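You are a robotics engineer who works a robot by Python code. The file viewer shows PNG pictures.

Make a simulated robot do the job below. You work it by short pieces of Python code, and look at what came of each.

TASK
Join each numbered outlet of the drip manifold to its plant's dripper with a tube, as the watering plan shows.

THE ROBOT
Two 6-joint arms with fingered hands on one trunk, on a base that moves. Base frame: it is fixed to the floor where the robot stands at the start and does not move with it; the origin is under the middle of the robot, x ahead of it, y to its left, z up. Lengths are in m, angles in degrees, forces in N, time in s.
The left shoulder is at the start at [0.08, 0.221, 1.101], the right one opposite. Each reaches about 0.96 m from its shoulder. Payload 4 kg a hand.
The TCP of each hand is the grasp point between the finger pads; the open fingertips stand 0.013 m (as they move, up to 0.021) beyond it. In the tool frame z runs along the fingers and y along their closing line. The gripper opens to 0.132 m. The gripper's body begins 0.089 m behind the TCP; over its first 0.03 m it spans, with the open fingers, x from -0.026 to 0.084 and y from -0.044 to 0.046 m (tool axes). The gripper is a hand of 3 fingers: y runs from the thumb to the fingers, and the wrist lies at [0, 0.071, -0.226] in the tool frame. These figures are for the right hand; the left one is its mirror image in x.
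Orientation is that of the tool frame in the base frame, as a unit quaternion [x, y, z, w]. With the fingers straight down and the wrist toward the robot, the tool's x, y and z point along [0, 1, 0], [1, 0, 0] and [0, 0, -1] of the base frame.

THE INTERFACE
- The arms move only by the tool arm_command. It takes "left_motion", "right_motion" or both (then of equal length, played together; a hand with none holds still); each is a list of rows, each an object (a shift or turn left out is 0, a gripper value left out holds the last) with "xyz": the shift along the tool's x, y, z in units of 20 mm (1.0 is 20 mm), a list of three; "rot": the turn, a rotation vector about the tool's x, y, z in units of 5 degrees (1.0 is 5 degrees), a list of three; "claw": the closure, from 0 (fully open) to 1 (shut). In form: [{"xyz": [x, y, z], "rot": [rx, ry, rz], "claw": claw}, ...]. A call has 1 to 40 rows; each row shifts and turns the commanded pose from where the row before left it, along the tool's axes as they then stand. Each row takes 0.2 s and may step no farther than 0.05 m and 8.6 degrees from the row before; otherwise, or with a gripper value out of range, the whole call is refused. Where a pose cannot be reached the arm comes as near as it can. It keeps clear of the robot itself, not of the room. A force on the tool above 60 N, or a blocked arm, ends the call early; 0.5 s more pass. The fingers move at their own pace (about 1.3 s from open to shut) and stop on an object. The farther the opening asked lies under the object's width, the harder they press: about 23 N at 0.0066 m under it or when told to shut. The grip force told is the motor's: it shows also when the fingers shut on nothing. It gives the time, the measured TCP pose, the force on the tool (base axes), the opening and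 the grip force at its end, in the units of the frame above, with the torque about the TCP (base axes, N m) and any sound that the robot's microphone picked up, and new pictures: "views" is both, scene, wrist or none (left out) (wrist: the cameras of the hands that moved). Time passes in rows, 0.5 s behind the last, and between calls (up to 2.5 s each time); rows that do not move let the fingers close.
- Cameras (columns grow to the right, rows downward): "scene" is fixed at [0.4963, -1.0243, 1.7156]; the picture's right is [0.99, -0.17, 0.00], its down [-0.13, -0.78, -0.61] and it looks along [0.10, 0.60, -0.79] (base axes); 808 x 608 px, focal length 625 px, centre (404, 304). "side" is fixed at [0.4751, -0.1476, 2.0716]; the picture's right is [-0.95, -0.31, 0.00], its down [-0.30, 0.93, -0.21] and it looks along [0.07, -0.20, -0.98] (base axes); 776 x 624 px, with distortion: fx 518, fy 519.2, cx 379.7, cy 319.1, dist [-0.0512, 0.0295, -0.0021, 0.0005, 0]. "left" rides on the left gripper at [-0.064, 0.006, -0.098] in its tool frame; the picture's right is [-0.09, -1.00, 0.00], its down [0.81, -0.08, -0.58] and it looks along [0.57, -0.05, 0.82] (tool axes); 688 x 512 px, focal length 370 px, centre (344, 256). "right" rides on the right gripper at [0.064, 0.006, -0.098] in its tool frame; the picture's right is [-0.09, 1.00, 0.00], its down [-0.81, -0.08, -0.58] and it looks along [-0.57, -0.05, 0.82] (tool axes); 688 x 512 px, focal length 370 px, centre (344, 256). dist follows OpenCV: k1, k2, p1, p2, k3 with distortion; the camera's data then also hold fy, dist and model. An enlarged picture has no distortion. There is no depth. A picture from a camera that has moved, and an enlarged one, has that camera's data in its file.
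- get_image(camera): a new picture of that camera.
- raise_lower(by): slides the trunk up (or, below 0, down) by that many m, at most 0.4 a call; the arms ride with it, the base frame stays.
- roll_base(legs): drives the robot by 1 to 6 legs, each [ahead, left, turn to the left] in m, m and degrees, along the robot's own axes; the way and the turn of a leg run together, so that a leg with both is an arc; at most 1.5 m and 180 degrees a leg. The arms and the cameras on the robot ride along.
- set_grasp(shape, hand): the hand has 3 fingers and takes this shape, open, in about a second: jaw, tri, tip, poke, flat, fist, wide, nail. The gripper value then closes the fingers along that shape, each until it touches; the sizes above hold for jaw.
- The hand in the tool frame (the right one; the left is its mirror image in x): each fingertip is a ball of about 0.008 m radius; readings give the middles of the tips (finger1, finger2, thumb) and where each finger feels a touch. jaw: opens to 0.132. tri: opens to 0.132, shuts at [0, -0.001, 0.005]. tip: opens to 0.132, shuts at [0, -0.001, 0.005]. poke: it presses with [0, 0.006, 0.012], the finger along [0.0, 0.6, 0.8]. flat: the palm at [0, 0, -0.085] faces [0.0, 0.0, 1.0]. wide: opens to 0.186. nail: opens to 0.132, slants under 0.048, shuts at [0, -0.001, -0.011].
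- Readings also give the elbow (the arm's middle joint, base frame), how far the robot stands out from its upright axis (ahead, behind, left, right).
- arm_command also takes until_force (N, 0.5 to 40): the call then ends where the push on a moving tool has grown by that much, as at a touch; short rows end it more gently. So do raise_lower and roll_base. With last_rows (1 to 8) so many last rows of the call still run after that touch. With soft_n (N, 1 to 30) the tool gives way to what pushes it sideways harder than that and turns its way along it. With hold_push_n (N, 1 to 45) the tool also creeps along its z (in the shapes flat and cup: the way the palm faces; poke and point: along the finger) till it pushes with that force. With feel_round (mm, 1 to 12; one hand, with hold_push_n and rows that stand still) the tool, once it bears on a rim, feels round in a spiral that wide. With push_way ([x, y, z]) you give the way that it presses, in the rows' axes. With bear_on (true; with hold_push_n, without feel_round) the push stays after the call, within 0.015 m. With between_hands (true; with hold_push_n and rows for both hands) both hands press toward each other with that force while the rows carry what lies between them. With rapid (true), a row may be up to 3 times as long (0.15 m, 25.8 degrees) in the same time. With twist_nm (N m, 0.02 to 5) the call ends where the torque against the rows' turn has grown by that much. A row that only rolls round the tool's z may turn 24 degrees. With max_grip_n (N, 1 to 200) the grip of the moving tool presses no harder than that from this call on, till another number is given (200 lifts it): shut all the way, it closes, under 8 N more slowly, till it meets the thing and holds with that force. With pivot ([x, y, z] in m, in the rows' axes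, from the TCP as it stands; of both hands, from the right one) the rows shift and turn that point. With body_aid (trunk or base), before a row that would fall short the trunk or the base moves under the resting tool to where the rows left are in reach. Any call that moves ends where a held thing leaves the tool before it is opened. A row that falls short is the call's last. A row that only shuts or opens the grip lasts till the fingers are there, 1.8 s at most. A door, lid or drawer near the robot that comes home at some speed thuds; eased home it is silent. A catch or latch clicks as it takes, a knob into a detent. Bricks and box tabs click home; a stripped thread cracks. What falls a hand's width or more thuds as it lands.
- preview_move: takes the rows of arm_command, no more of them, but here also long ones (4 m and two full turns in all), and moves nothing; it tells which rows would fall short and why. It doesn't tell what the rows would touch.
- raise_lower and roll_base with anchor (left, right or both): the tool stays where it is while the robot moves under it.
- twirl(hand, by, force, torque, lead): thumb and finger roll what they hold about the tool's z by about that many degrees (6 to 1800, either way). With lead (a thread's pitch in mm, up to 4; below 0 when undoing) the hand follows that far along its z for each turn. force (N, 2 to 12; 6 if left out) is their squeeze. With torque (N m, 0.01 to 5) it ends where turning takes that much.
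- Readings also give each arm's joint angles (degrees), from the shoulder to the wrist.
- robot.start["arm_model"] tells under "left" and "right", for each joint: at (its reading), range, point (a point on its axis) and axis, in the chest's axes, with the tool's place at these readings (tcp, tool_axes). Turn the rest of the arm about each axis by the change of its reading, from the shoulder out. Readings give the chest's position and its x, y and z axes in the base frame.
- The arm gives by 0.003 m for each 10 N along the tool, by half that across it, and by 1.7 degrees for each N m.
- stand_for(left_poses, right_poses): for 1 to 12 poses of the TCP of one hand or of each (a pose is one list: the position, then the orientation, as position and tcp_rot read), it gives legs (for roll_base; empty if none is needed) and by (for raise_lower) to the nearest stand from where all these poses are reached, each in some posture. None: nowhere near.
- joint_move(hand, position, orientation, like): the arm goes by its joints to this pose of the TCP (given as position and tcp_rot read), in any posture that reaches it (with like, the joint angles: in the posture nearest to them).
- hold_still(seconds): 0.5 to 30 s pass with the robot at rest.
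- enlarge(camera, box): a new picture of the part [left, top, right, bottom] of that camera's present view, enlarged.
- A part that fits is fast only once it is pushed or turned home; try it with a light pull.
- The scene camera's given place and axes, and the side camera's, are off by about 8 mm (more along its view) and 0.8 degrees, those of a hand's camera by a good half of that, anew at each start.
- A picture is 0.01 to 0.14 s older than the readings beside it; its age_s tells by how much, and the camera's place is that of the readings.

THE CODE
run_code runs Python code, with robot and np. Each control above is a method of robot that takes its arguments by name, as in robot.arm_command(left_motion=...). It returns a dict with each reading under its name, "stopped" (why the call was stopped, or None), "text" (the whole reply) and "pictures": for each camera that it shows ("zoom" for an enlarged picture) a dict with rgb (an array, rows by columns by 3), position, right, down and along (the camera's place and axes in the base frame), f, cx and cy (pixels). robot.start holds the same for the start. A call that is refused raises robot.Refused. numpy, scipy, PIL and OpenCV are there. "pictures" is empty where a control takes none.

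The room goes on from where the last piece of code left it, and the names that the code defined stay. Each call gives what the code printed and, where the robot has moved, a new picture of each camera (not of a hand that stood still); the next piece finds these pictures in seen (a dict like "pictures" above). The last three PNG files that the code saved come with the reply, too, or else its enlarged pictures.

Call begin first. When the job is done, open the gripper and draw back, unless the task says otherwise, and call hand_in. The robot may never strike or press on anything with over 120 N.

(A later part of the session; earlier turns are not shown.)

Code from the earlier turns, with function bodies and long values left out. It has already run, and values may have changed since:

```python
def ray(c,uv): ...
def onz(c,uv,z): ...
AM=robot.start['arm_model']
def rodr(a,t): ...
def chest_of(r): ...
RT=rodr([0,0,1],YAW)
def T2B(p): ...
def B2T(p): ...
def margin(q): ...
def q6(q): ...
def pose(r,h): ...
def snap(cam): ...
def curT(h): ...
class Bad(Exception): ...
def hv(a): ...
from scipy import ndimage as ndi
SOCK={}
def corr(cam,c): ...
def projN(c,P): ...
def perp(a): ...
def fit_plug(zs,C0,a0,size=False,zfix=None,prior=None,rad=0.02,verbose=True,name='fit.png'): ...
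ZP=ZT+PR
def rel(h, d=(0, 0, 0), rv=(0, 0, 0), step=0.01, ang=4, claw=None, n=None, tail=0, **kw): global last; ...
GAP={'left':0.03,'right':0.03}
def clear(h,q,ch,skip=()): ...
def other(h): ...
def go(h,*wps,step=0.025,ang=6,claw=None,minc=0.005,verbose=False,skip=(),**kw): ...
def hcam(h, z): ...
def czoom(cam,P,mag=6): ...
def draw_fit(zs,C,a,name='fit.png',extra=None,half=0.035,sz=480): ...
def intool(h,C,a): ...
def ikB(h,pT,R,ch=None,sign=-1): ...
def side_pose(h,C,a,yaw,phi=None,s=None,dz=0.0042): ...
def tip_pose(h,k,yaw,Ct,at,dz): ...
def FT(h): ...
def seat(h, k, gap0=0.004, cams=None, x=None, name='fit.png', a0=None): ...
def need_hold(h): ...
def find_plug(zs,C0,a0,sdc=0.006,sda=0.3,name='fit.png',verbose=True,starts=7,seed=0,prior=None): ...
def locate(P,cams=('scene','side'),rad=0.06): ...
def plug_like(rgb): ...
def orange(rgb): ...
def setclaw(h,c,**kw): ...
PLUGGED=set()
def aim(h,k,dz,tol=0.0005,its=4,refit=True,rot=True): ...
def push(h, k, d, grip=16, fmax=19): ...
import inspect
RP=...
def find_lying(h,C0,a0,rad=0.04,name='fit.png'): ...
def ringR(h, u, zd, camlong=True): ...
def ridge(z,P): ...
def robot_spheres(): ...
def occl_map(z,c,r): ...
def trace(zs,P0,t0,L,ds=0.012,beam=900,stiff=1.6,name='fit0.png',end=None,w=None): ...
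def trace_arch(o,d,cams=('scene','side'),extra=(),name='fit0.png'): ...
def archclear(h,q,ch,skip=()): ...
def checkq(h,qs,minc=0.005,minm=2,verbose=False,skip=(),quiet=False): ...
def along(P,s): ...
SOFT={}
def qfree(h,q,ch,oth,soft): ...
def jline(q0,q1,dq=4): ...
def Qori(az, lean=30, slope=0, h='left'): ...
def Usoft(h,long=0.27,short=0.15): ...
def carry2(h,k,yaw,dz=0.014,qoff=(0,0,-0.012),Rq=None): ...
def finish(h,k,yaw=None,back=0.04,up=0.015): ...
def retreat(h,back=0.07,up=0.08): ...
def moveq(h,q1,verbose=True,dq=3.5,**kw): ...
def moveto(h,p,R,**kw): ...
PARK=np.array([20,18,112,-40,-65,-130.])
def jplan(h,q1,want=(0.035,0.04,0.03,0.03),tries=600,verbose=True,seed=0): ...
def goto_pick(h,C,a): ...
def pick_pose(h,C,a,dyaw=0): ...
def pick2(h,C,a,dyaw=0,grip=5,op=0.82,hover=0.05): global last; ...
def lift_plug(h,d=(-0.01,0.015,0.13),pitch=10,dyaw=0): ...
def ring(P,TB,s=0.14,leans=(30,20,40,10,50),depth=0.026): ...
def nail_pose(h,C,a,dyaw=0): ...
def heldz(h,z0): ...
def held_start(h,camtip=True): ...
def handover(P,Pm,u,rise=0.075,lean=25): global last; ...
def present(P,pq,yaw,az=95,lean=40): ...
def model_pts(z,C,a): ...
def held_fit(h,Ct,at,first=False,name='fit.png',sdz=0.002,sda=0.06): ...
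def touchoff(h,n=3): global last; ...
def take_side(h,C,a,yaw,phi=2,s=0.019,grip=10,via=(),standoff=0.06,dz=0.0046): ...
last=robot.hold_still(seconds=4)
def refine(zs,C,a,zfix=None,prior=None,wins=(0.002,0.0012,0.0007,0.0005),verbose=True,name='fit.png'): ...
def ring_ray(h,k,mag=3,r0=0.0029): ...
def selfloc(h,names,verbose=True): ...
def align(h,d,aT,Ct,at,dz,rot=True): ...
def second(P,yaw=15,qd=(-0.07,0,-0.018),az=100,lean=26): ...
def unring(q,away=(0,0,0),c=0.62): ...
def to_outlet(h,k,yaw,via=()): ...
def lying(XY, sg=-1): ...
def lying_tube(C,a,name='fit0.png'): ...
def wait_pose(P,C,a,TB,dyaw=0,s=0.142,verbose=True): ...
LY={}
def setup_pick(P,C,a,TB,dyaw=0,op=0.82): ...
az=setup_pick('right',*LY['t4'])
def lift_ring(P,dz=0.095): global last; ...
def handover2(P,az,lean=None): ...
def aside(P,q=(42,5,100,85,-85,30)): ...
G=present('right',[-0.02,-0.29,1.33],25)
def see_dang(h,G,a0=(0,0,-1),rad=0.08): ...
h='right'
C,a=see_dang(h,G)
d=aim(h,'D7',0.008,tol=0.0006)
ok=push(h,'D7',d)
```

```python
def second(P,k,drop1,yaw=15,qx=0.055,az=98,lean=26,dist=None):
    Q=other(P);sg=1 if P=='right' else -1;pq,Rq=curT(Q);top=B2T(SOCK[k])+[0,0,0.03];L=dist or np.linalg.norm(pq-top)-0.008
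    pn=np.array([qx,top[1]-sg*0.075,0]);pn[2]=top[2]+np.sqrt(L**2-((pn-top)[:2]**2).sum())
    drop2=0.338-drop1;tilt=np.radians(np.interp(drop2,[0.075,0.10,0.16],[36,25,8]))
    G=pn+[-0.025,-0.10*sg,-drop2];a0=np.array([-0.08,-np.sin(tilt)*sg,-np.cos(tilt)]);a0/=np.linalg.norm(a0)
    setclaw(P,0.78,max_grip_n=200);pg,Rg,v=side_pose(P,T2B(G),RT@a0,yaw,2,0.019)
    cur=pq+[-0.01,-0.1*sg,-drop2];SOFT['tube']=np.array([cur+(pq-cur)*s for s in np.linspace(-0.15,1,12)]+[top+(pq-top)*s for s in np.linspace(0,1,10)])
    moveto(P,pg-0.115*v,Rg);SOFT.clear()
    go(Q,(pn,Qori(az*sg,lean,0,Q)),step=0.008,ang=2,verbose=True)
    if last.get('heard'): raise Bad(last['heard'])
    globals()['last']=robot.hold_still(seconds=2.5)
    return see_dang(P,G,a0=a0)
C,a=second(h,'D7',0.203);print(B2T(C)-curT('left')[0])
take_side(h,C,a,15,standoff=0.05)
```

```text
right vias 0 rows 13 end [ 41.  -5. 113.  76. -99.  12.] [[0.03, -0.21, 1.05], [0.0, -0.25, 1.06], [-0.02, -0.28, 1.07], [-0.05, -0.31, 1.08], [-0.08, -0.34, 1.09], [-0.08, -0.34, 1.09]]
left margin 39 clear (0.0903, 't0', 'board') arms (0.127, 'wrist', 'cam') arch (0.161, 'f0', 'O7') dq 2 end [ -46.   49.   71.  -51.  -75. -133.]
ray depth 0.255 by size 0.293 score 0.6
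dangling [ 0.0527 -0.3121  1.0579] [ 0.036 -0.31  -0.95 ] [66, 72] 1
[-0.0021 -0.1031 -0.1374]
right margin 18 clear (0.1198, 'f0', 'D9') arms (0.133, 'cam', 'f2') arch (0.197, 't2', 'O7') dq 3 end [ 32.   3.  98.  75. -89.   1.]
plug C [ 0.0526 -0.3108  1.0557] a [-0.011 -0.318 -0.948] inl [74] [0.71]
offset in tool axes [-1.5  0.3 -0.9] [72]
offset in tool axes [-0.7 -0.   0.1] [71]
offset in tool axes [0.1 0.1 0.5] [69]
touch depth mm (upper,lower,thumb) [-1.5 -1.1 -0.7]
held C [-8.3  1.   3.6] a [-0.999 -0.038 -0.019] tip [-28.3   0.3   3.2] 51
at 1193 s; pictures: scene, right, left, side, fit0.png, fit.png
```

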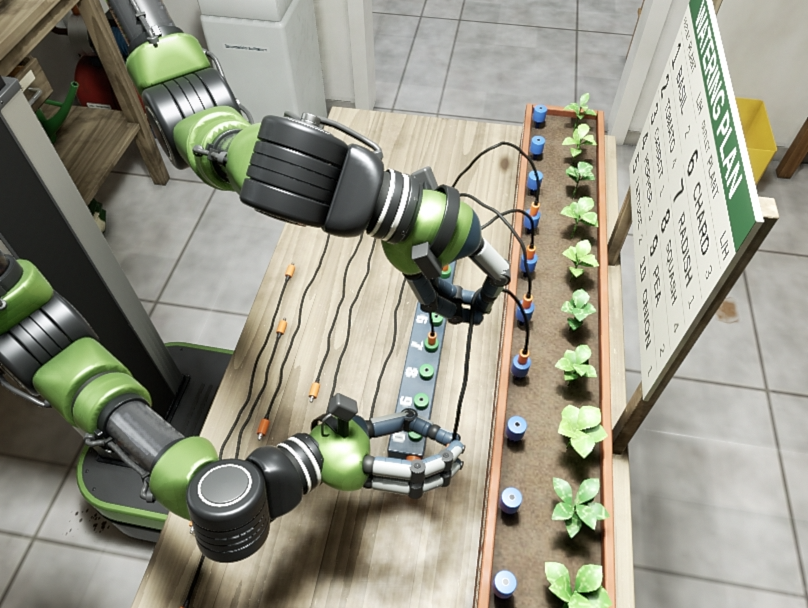

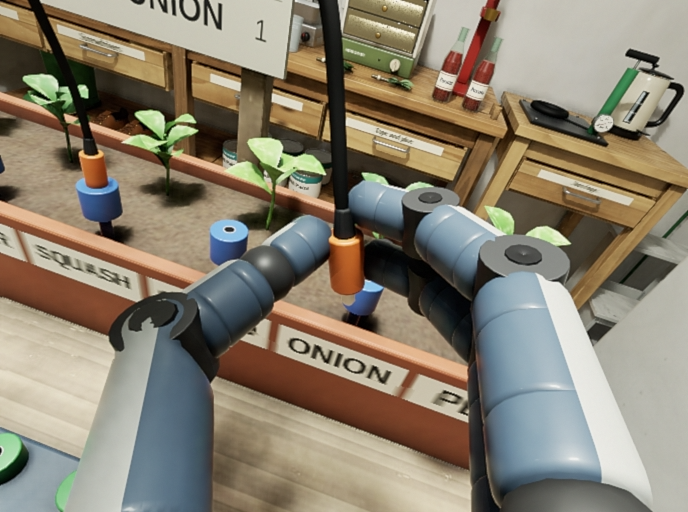

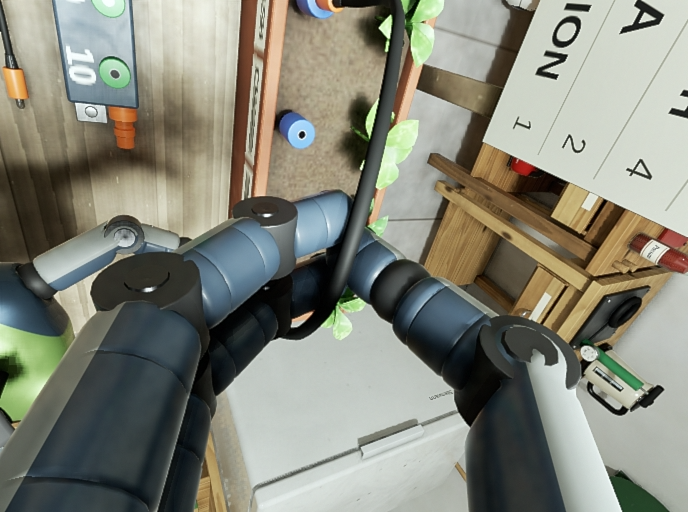

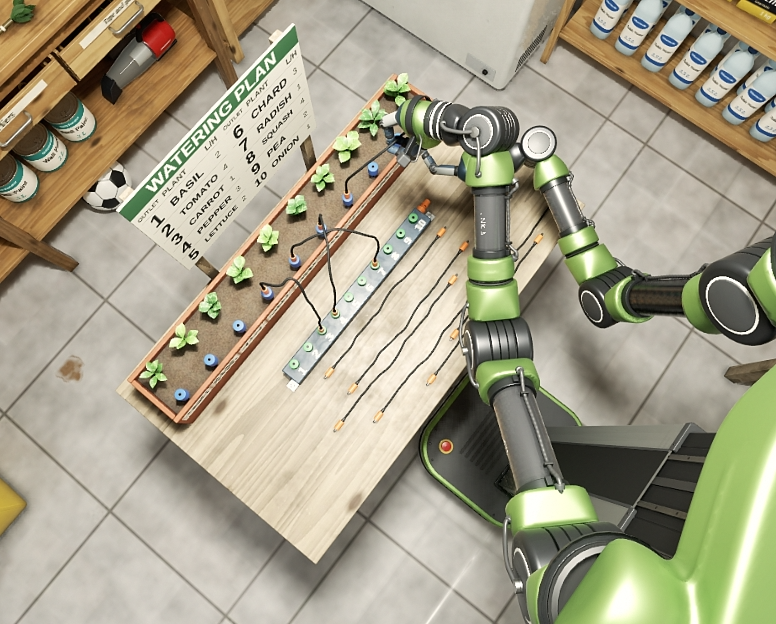

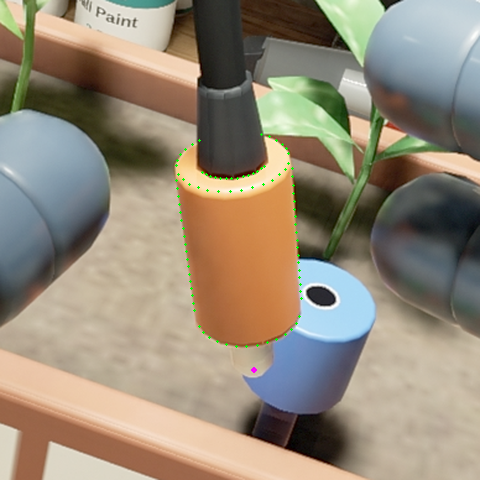

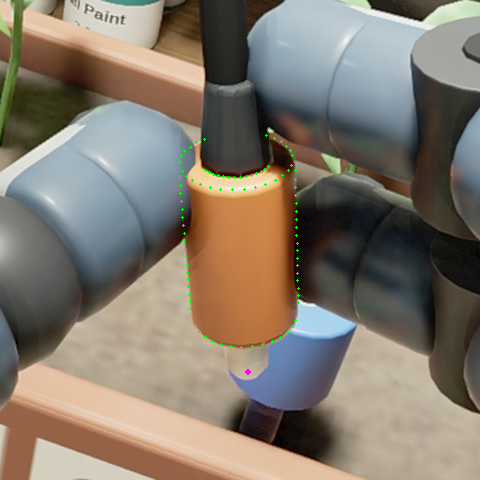

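```python
exec(inspect.getsource(take_side).replace('dz=0.0046','dz=0.0054')) if False else None
take_side.__defaults__=take_side.__defaults__[:-1]+(0.0054,);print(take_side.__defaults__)
def release_park(P,k):
    Q=other(P);sg=1 if P=='right' else -1
    unring(Q,(0.0,0.06*sg,0.03));need_hold(P)
    p,R=curT(P);SOFT['tube']=np.array([p*(1-s)+B2T(SOCK[k])*s+[0,0,0.6*s*(1-s)+0.03] for s in np.linspace(0,1,15)])
    moveq(Q,PARK);SOFT.clear()
release_park(h,'D7')
d=to_outlet(h,'O8',12,via=[[0.0,-0.22,1.04],[-0.015,-0.15,1.02]])
```

```text
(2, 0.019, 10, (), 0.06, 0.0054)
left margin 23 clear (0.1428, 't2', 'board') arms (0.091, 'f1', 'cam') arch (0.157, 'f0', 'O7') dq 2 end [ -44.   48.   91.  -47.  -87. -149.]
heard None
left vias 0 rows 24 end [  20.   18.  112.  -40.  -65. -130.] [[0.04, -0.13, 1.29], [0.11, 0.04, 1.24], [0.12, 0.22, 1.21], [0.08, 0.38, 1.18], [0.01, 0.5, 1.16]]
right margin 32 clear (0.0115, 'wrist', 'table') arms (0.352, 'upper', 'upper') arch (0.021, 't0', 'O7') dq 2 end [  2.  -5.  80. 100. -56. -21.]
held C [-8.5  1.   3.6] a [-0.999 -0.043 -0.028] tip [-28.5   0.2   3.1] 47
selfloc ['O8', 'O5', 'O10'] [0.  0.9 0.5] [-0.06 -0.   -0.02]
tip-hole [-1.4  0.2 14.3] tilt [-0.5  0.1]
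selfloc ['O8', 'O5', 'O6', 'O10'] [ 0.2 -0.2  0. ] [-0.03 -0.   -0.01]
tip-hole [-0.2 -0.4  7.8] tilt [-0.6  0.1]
at 1214 s; pictures: scene, right, left, side, fit.png
```

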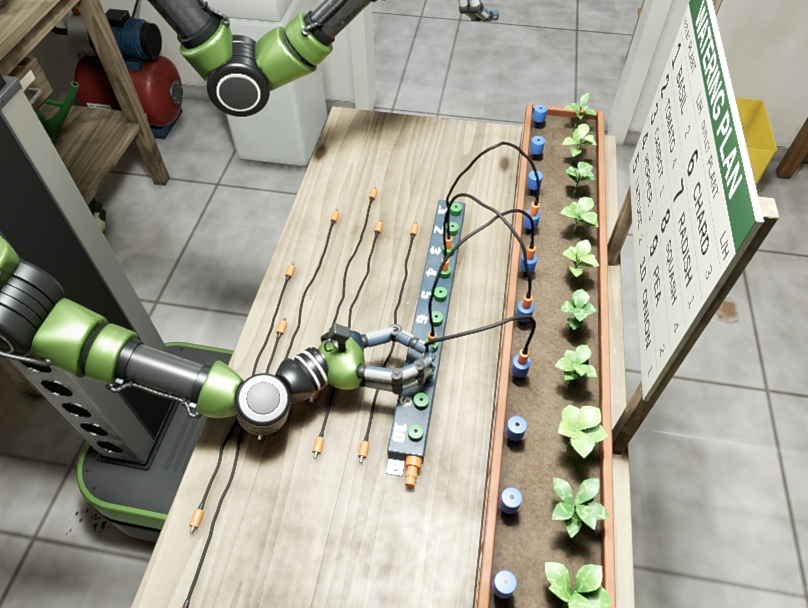

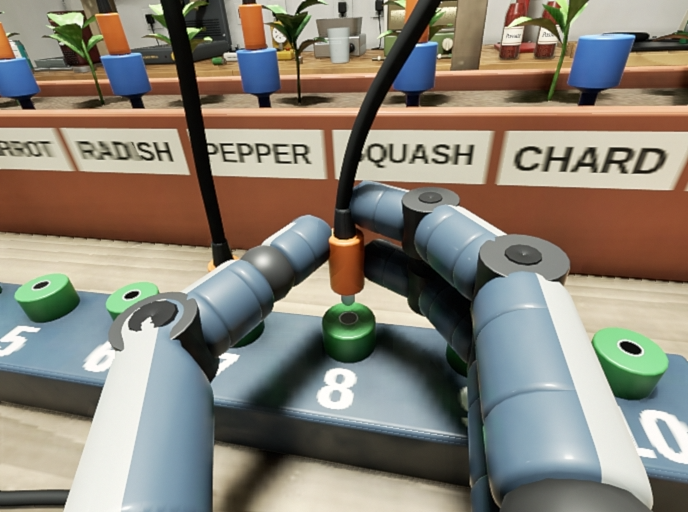

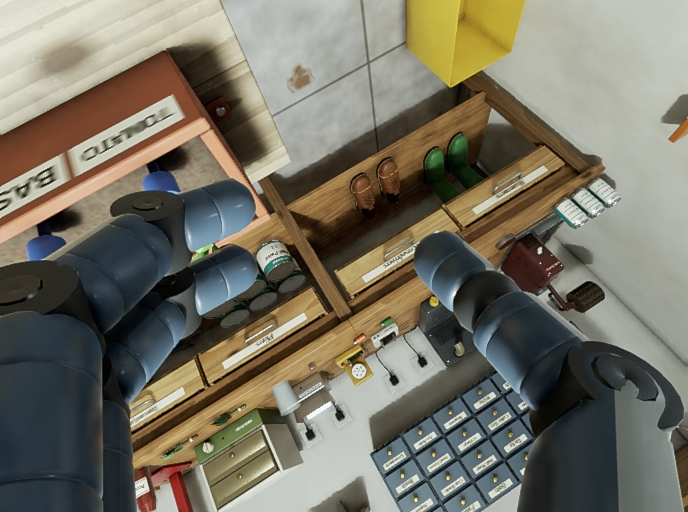

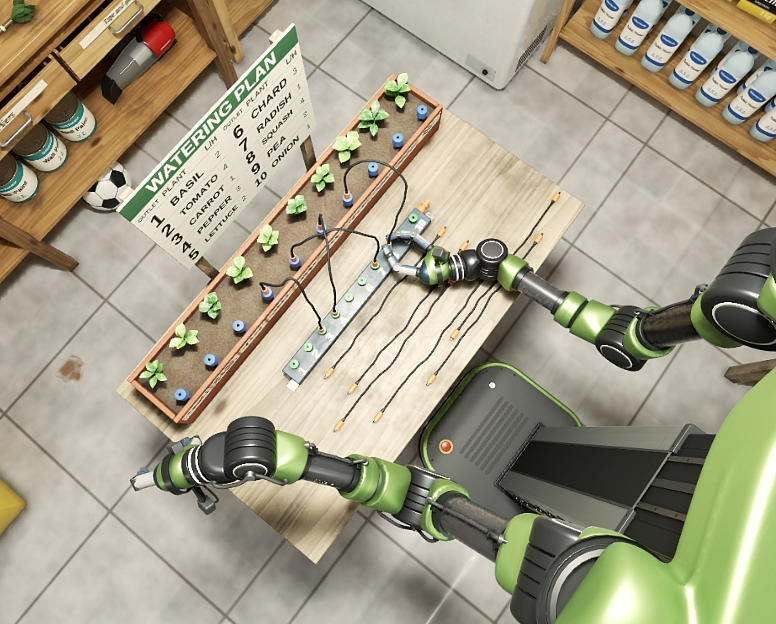

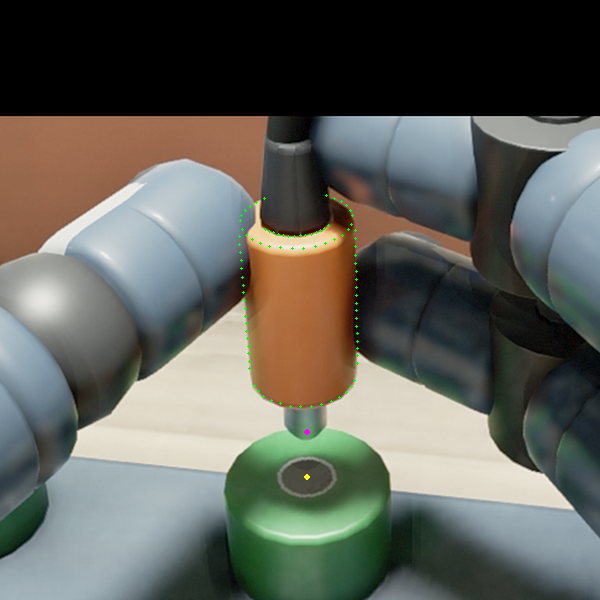

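```python
def seat_outlet(h,o,dd,d,others=()):
    ok=push(h,o,d)
    if not ok: raise Bad('no snap')
    finish(h,o);seat(h,o,cams=[h,'scene']);retreat(h);globals()['last']=robot.hold_still(seconds=2)
    for o2,d2 in others: trace_arch(o2,d2,cams=('scene','side',h),name=None)
    print(np.round(trace_arch(o,dd,cams=('scene','side',h))[::4],3))
seat_outlet(h,'O8','D7',d)
```

```text
depth,Fz,Fxy [(-1.1, -0.2, 0.1), (-1.1, 0.1, 0.3), (0.5, 0.9, 0.1), (3.0, 2.3, 1.3), (3.0, 3.1, 0.9), (3.9, 6.1, 0.9), (3.9, 7.1, 0.4), (4.4, 7.6, 1.1), (5.9, 9.6, 1.0), (5.7, 10.6, 0.6), (9.6, 8.9, 1.7)] snap
pressed 13.2 left [ 2.4 -0.3 -0.6] None
Traceback (most recent call last):
  File "code104", line 9, in finish
    go(h,(p-0.015*v+[0,0,0.003],R),(p-back*v+[0,0,up],R),step=0.006,minc=-0.006);print('heard',hd,last.get('heard'))
    ~~^^^^^^^^^^^^^^^^^^^^^^^^^^^^^^^^^^^^^^^^^^^^^^^^^^^^^^^^^^^^^^^^^^^^^^^^^^
  File "code26", line 3, in go
    poses=plan(h,wps,step,ang);check(h,poses,minc,verbose=verbose,skip=skip)
                               ~~~~~^^^^^^^^^^^^^^^^^^^^^^^^^^^^^^^^^^^^^^^^
  File "code25", line 17, in check
    checkq(h,qs,minc,minm,verbose,skip);return qs
    ~~~~~~^^^^^^^^^^^^^^^^^^^^^^^^^^^^^
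  File "code93", line 67, in checkq
    if bad: raise Bad(msg)
            ^^^^^^^^^^^^^^
Bad: right margin 56 clear (-0.0116, 'wrist', 'table') arms (0.352, 'upper', 'upper') arch (0.024, 't0', 'O7') dq 1 end [  4. -10.  83. 101. -58. -23.]
at 1228 s; pictures: scene, right, side
```

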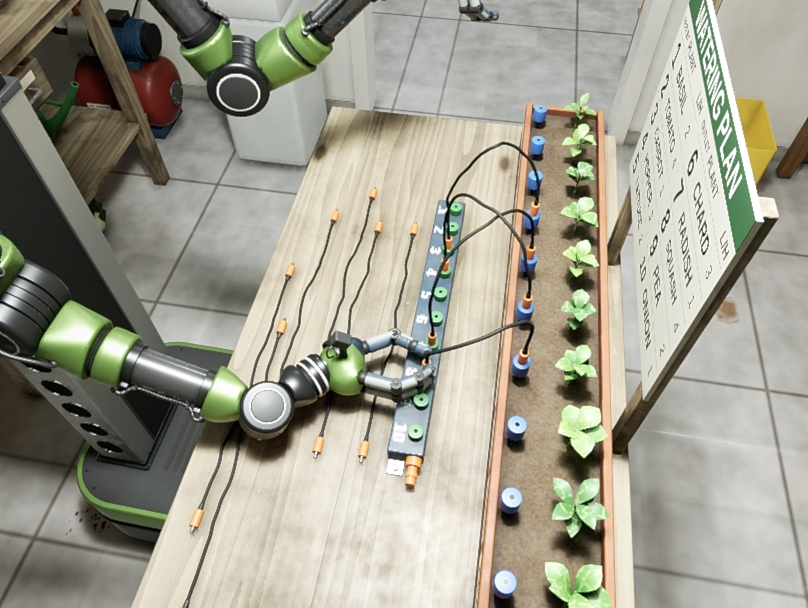

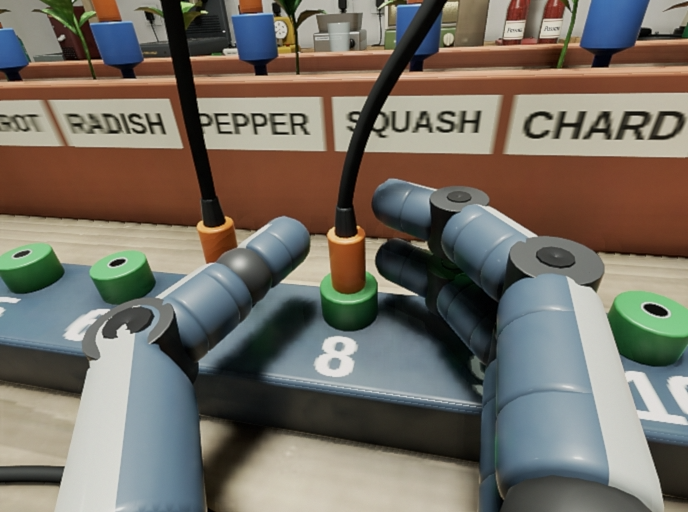

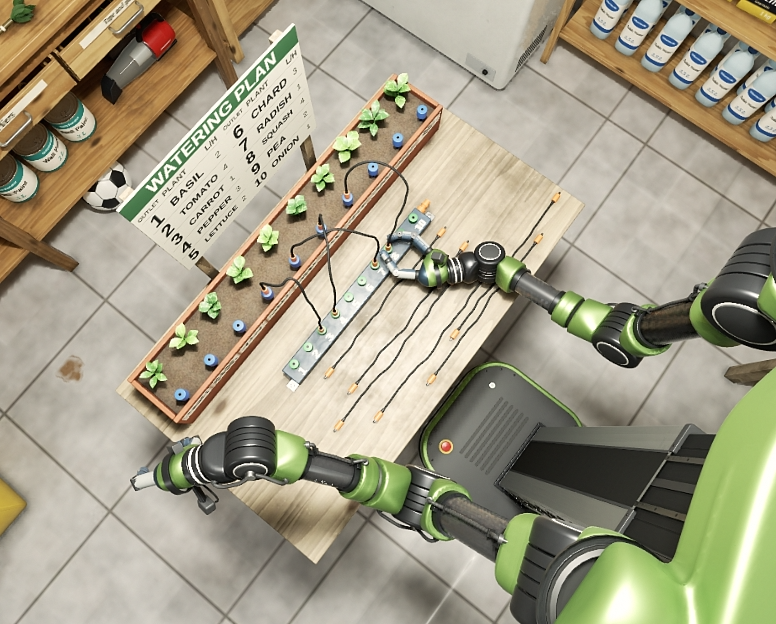

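```python
def finish(h,k,yaw=None,back=0.04,up=0.015):
    for i in range(3):
        if FT(h)[2]>10: break
        rel(h,[0,0,-0.001],tail=2)
    F=FT(h)[2];v=curT(h)[1][:,2]*[1,1,0];v/=np.linalg.norm(v)
    rel(h,np.array([0,0,max(0,F-2)/1700]),step=0.002,tail=2);F2=FT(h);print('pressed',round(F,1),'left',np.round(F2,1),last.get('heard'))
    setclaw(h,0.84,n=2,max_grip_n=200);hd=last.get('heard');PLUGGED.add(k)
    back_out(h,back,up);print('heard',hd,last.get('heard'))
def back_out(h,back=0.04,up=0.015):
    p,R=curT(h);v=R[:,2]*[1,1,0];v/=np.linalg.norm(v);R2=rodr(np.cross([0,0,1.],v),np.radians(2.5))@R
    go(h,(p-0.015*v+[0,0,0.003],R2),(p-back*v+[0,0,up],R2),step=0.006,minc=-0.02)
PLUGGED.add('O8');back_out(h);seat(h,'O8',cams=[h,'scene']);retreat(h);last=robot.hold_still(seconds=3)
print(np.round(trace_arch('O8','D7',cams=('scene','side',h))[::3],3))
ch=chest_of(last);GAP['right']=0.021
for yaw in (15,25,35,45):
    pt,Rt=tip_pose('right','D8',yaw,np.array([-0.008,0.001,0.0047]),np.array([-0.998,0,0.05]),-0.009);q=ikB('right',pt,Rt)
    print(yaw,np.round(q),clear('right',q,ch,skip=('f0','t0')),archclear('right',q,ch))
```

```text
O8 shoulder gap mm -0.0 tilt [ 0.6 -0.3] [54, 76]
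right margin 38 clear (0.016, 'wrist', 'table') arms (0.349, 'ring', 'elbow') arch (0.058, 't0', 'O7') dq 3 end [  9. -24. 109.  90. -61.  -5.]
trace score 2.92
[[-0.004 -0.122  0.938]
 [-0.003 -0.132  0.972]
 [-0.002 -0.151  1.002]
 [ 0.    -0.172  1.031]
 [ 0.004 -0.191  1.061]
 [ 0.019 -0.205  1.089]
 [ 0.049 -0.202  1.109]
 [ 0.08  -0.19   1.12 ]
 [ 0.107 -0.168  1.115]
 [ 0.124 -0.15   1.09 ]
 [ 0.127 -0.139  1.056]
 [ 0.127 -0.137  1.02 ]]
15 [ 16.  17.  65.  90. -72.  -5.] (0.0151, 'f1', 'D8') (0.035, 'palm', 'O8')
25 [ 19.  24.  55.  89. -84.  -9.] (0.0162, 'f1', 'D8') (0.052, 't2', 'O8')
35 [ 20.  34.  39.  86. -95. -16.] (0.0109, 'f2', 'D9') (0.061, 't2', 'O8')
Traceback (most recent call last):
  File "code148", line 17, in <module>
    print(yaw,np.round(q),clear('right',q,ch,skip=('f0','t0')),archclear('right',q,ch))
              ~~~~~~~~^^^
TypeError: loop of ufunc does not support argument 0 of type NoneType which has no callable rint method
at 1235 s; pictures: scene, right, side, fit.png, fit0.png
```

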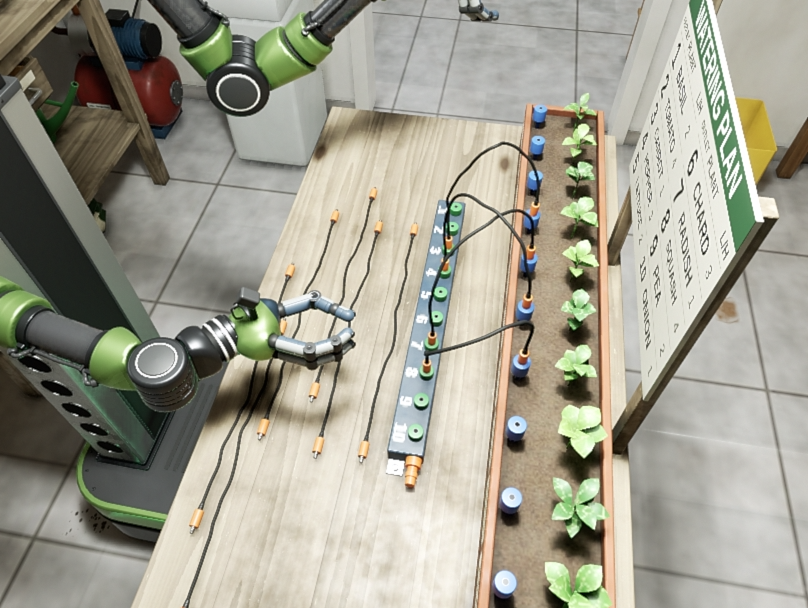

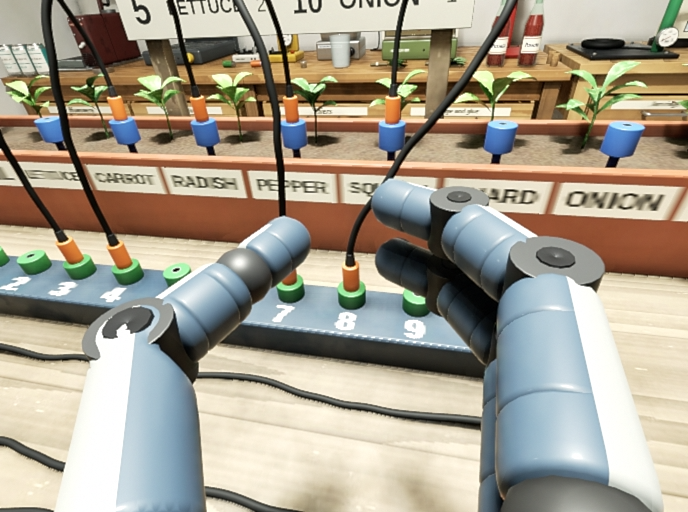

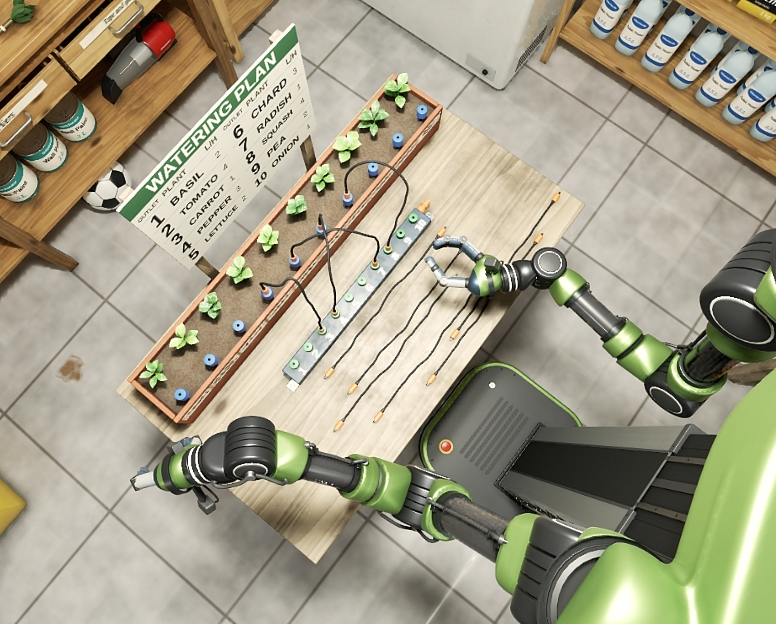

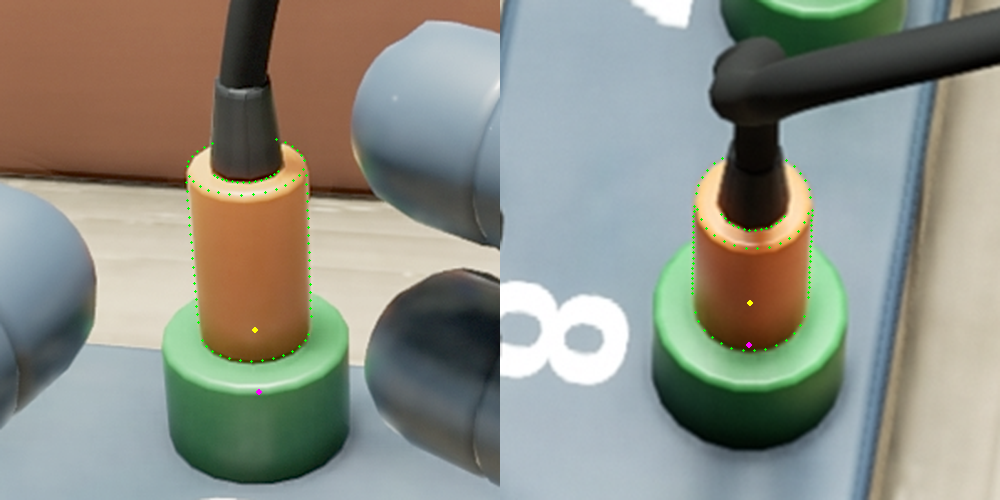

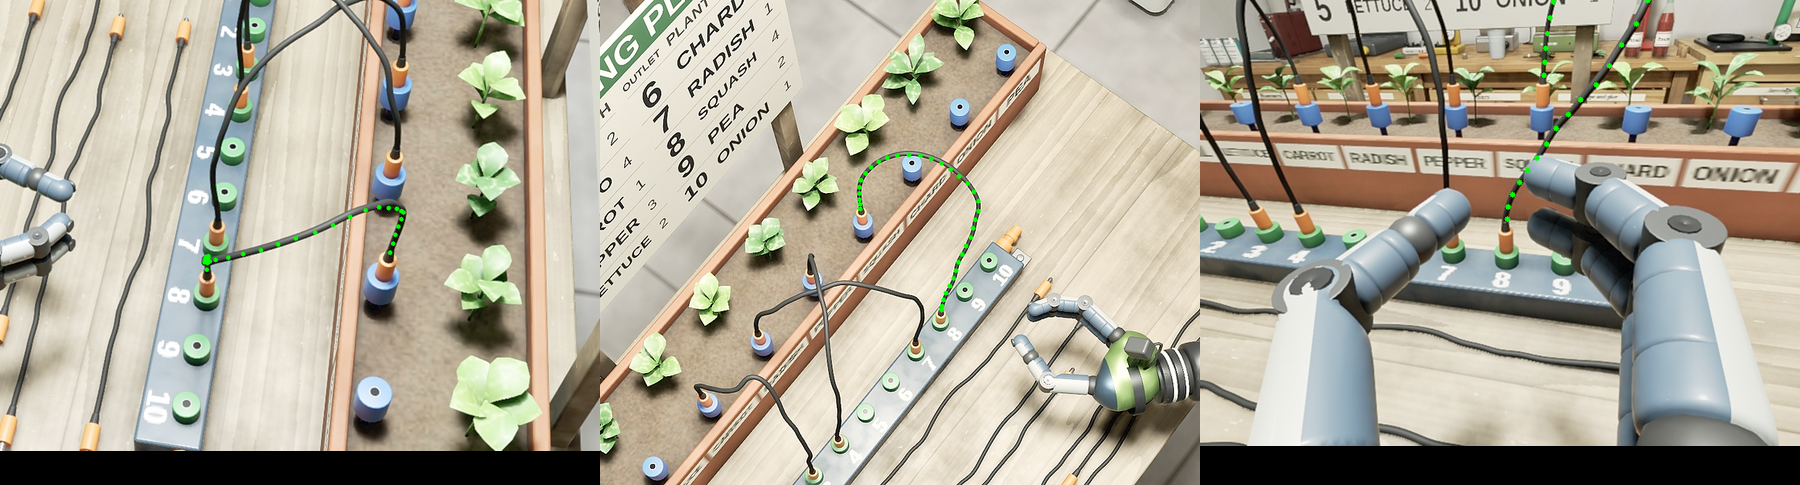

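```python
c=corr('side',seen['side']) if True else None
for nm,uv,z in (('base front l',(421,450),0.25),('base front r',(478,366),0.25),('base right',(545,385),0.25),('shelf foot',(545,60),0.0),('shelf edge',(660,125),0.0),('shelf edge',(770,165),0.0),('shelf edge hi',(660,125),0.6),('freezer',(490,88),0.0)):
    print(nm,np.round(B2T(onz(c,uv,z)),2))
ch0=chest_of(last)
for dy in (-0.12,-0.18,-0.24):
    ch=(ch0[0]+RT@[0,dy,0],ch0[1]);print('shift',dy)
    f=lambda h,p,R:(lambda q:None if q is None else (int(margin(q)),int(q[2]),int(q[4]),int(q[5])))(ikB(h,p,R,ch=ch))
    for k in ('D8','D9','D10'):
        pt,Rt=tip_pose('right',k,22,np.array([-0.008,0.001,0.0047]),np.array([-0.998,0,0.04]),-0.009)
        print(' ',k,'P',f('right',pt,Rt),'Q',f('left',pt+[0.02,-0.095,0.235],Qori(88,40)),f('left',pt+[-0.13,-0.12,0.31],Qori(90,40)))
    for k in ('O6','O9','O10'):
        print(' ',k,[f('right',*tip_pose('right',k,y,np.array([-0.008,0.001,0.0047]),np.array([-0.998,0,0.06]),-0.009)) for y in (0,10,20)])
    print('  picks',{k:f('right',*pick_pose('right',*LY[k][:2])) for k in LY if k!='t4'})
```

```text
base front l [-0.4   0.19  0.25]
base front r [-0.39 -0.16  0.25]
base right [-0.61 -0.25  0.25]
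shelf foot [ 0.18 -1.56  0.  ]
shelf edge [-0.42 -1.6   0.  ]
shelf edge [-0.91 -1.74  0.  ]
shelf edge hi [-0.37 -1.08  0.6 ]
freezer [ 0.29 -1.28  0.  ]
shift -0.12
  D8 P (47, 65, -67, -6) Q (36, 66, -53, -135) (26, 90, -74, -145)
  D9 P (37, 60, -77, -7) Q (33, 35, -49, -114) (39, 67, -71, -132)
  D10 P (27, 49, -87, -11) Q None (16, 18, -65, -105)
  O6 [(-11, 64, -15, -83), (33, 66, -22, -41), (52, 66, -36, -25)]
  O9 [(43, 78, -26, -32), (58, 77, -41, -20), (58, 74, -56, -16)]
  O10 [(52, 79, -33, -24), (61, 78, -49, -17), (50, 74, -64, -15)]
  picks {'t1': (6, 96, -61, -165), 't2': (8, 107, -62, -163), 't3': (24, 106, -66, -147), 't5': (17, 117, -62, -154), 't6': (5, 124, -56, 166), 't7': (30, 116, -67, 140)}
shift -0.18
  D8 P (55, 65, -59, -6) Q (27, 78, -54, -144) (20, 101, -76, -151)
  D9 P (43, 63, -71, -6) Q (41, 58, -52, -130) (30, 83, -73, -141)
  D10 P (33, 57, -81, -8) Q None (44, 56, -70, -126)
  O6 [(0, 54, -19, -102), (15, 58, -20, -58), (43, 59, -30, -33)]
  O9 [(26, 74, -19, -47), (50, 74, -32, -26), (61, 72, -47, -18)]
  O10 [(41, 77, -24, -34), (57, 76, -39, -21), (59, 74, -55, -16)]
  picks {'t1': (15, 93, -62, -156), 't2': (18, 104, -64, -153), 't3': (32, 100, -68, -139), 't5': (28, 114, -67, -143), 't6': (0, 125, -55, -172), 't7': (19, 120, -62, 152)}
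shift -0.24
  D8 P (61, 63, -53, -7) Q (20, 87, -55, -151) (14, 111, -77, -157)
  D9 P (50, 65, -64, -6) Q (32, 72, -54, -139) (23, 95, -75, -148)
  D10 P (40, 62, -74, -7) Q (45, 47, -51, -122) (35, 74, -72, -136)
  O6 [(7, 38, -25, -108), (-3, 46, -21, -76), (30, 49, -27, -46)]
  O9 [(1, 68, -15, -71), (40, 70, -25, -35), (55, 69, -39, -22)]
  O10 [(22, 73, -18, -51), (49, 73, -31, -27), (60, 72, -46, -19)]
  picks {'t1': (23, 88, -63, -148), 't2': (26, 99, -66, -145), 't3': (38, 93, -70, -133), 't5': (36, 109, -71, -135), 't6': (18, 123, -59, -153), 't7': (4, 122, -58, 167)}
at 1235 s; pictures: none, as the robot has not moved
```

```python
def shift(dy,dx=0):
    global last
    ch=chest_of(last)
    for s in np.linspace(0,1,8):
        c2=(ch[0]+RT@[dx*s,dy*s,0],ch[1])
        for hh in AM:
            q=q6(last[hh+'_joint angles']);c=clear(hh,q,c2);ar=archclear(hh,q,c2)
            if c[0]<0.03 or ar[0]<0.03: raise Bad('shift %s %s %s'%(hh,c,ar))
    last=robot.roll_base(legs=[[dx,dy,0]]);print(last['stopped'],last.get('heard'),'chest',np.round(B2T(chest_of(last)[0]),3),last['robot x, y, heading'])
    last=robot.hold_still(seconds=1)
exec(inspect.getsource(jplan).replace('[-0.38,-0.58,0.85]','[-0.38,-0.68,0.85]').replace('[0.14,0.58,1.40]','[0.14,0.68,1.40]')) if False else None
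shift(-0.12)
print(selfloc('right',['O9','O10','O6','O5','D8','D9','D10']))
C,a=lying(RP['t7']);TB=lying_tube(C,a)
az=setup_pick('right',C,a,TB)
```

```text
None None chest [-0.615 -0.117  1.449] [0.0244, -0.3418, -20.6]
selfloc ['O10', 'O6', 'O5', 'D8', 'D9', 'D10'] [-0.5 -0.6  0.9] [ 0.08  0.02 -0.09]
(array([-0.0006, -0.0004,  0.0009,  0.0014, -0.0002, -0.0015]), 6)
trace score 1.72
pick [ 35. -16. 116.  24. -67. 141.] 18 | wait score 0.025 lean -15 slope 20 [-0.258 -0.351  0.897] [ -53.   12.   89.  -10.  -72. -118.] [0.014 0.077 0.203 0.032] az 92
right vias 0 rows 44 end [ 35. -14. 128.  23. -80. 147.] [[-0.11, -0.26, 1.01], [-0.11, -0.32, 0.97], [-0.14, -0.39, 0.94], [-0.2, -0.46, 0.94], [-0.25, -0.5, 0.96]]
left vias 1 rows 31 end [ -53.   14.   98.  -10.  -83. -120.] [[0.01, 0.36, 1.14], [-0.05, 0.21, 1.04], [-0.11, 0.08, 0.98], [-0.12, -0.12, 0.96], [-0.21, -0.31, 0.96], [-0.26, -0.35, 0.97]]
refined C [-0.2473 -0.499   0.8665] a [ 0.005 -1.     0.   ] inl [44]
left margin 34 clear (0.0141, 't0', 'table') arms (0.095, 'wrist', 'wrist') arch (0.204, 'ring', 'O8') dq 2 end [ -53.   12.   89.  -10.  -72. -118.]
refined C [-0.2476 -0.499   0.8665] a [ 0.013 -1.     0.   ] inl [45]
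refined C [-0.2469 -0.5     0.8665] a [ 0.011 -1.     0.   ] inl [42]
err [ 0.3  1.5 -1.1] [-0.13 -0.19  0.16]
stopped: stopped in row 8 (right hand): the force on the tool changed by as much as was asked; the commanded pose now lies on the row's line, as far along as the tool got
at 1265 s; pictures: scene, right, left, side, fit0.png, fit.png
```

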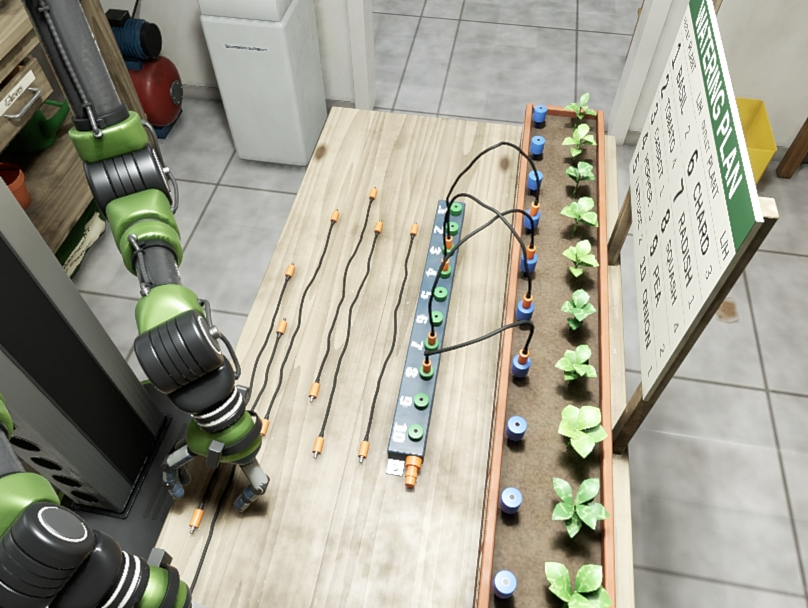

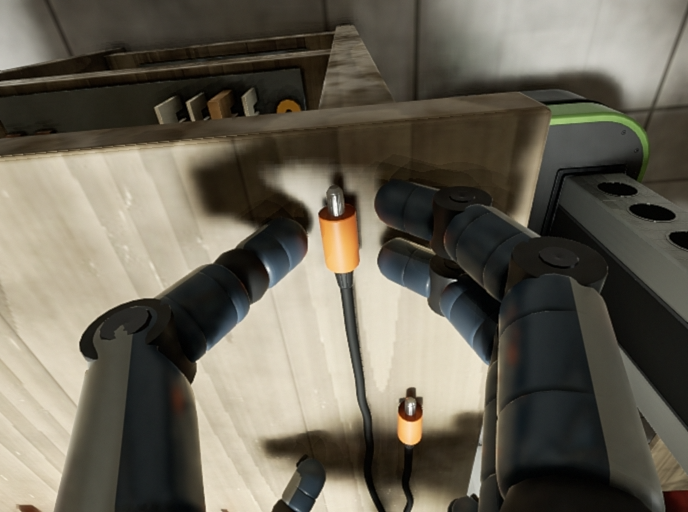

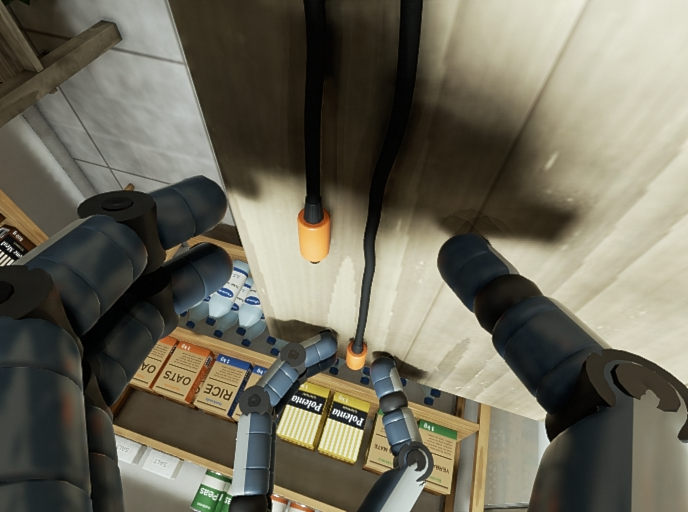

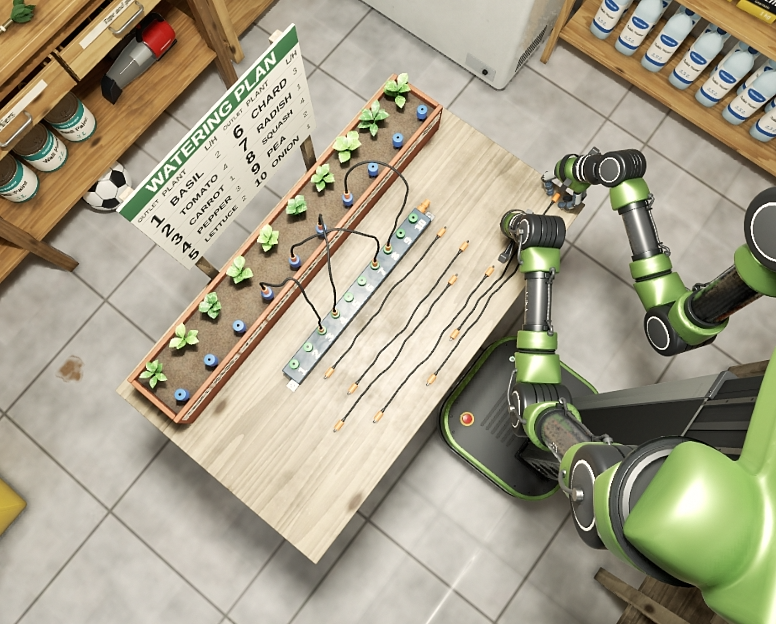

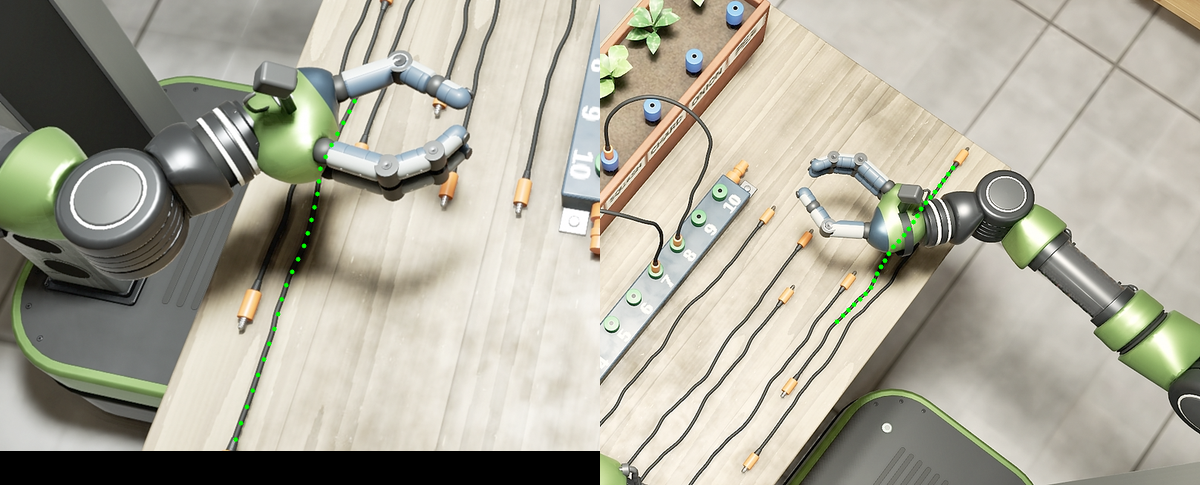

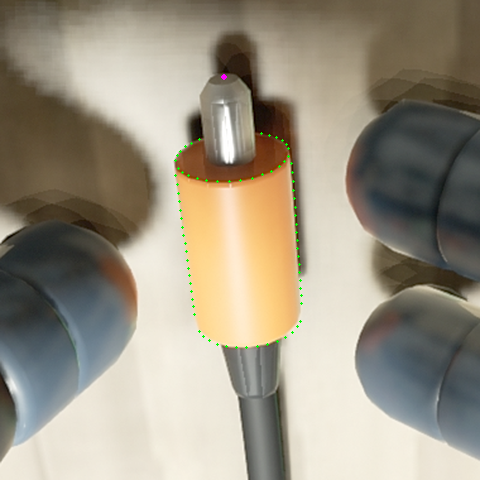

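```python
def centre(P):
    for it in range(3):
        p,R=pose(last,P);s=1 if P=='right' else -1;C0=p+R@[0,0,0.0075];C0[2]=ZP
        z=czoom(P,C0,2.5);zf=(p+R@[0,0,0.0072])[2];C0[2]=zf
        C1,a1=fit_plug([z],C0,R[:,0]*s,zfix=zf,name=None,verbose=False,rad=0.014);C1,a1=refine([z],C1,a1,zfix=zf,name='fit0.png',verbose=False)
        c,b=intool(P,C1,a1);print('in tool',np.round(c*1000,1),np.round(b,2),refine.inl)
        if abs(c[0])<0.0008 and abs(c[1]+0.0004)<0.0015 or it==2: return
        rel(P,[0,0,0.003],step=0.003);rel(P,RT.T@R@[c[0],c[1]+0.0004,0],step=0.002);rel(P,[0,0,-0.008],step=0.001,until_force=3)
centre('right')
lift_ring('right',0.105)
```

```text
in tool [-1.2 -0.5  7.2] [ 1.   -0.01  0.  ] [39]
stopped: stopped in row 7 (right hand): the force on the tool changed by as much as was asked; the commanded pose now lies on the row's line, as far along as the tool got
in tool [ 0.4 -0.4  7.2] [ 1. -0.  0.] [39]
ring gap 0.0 None
at 1276 s; pictures: scene, right, left, side, fit0.png, fit.png
```

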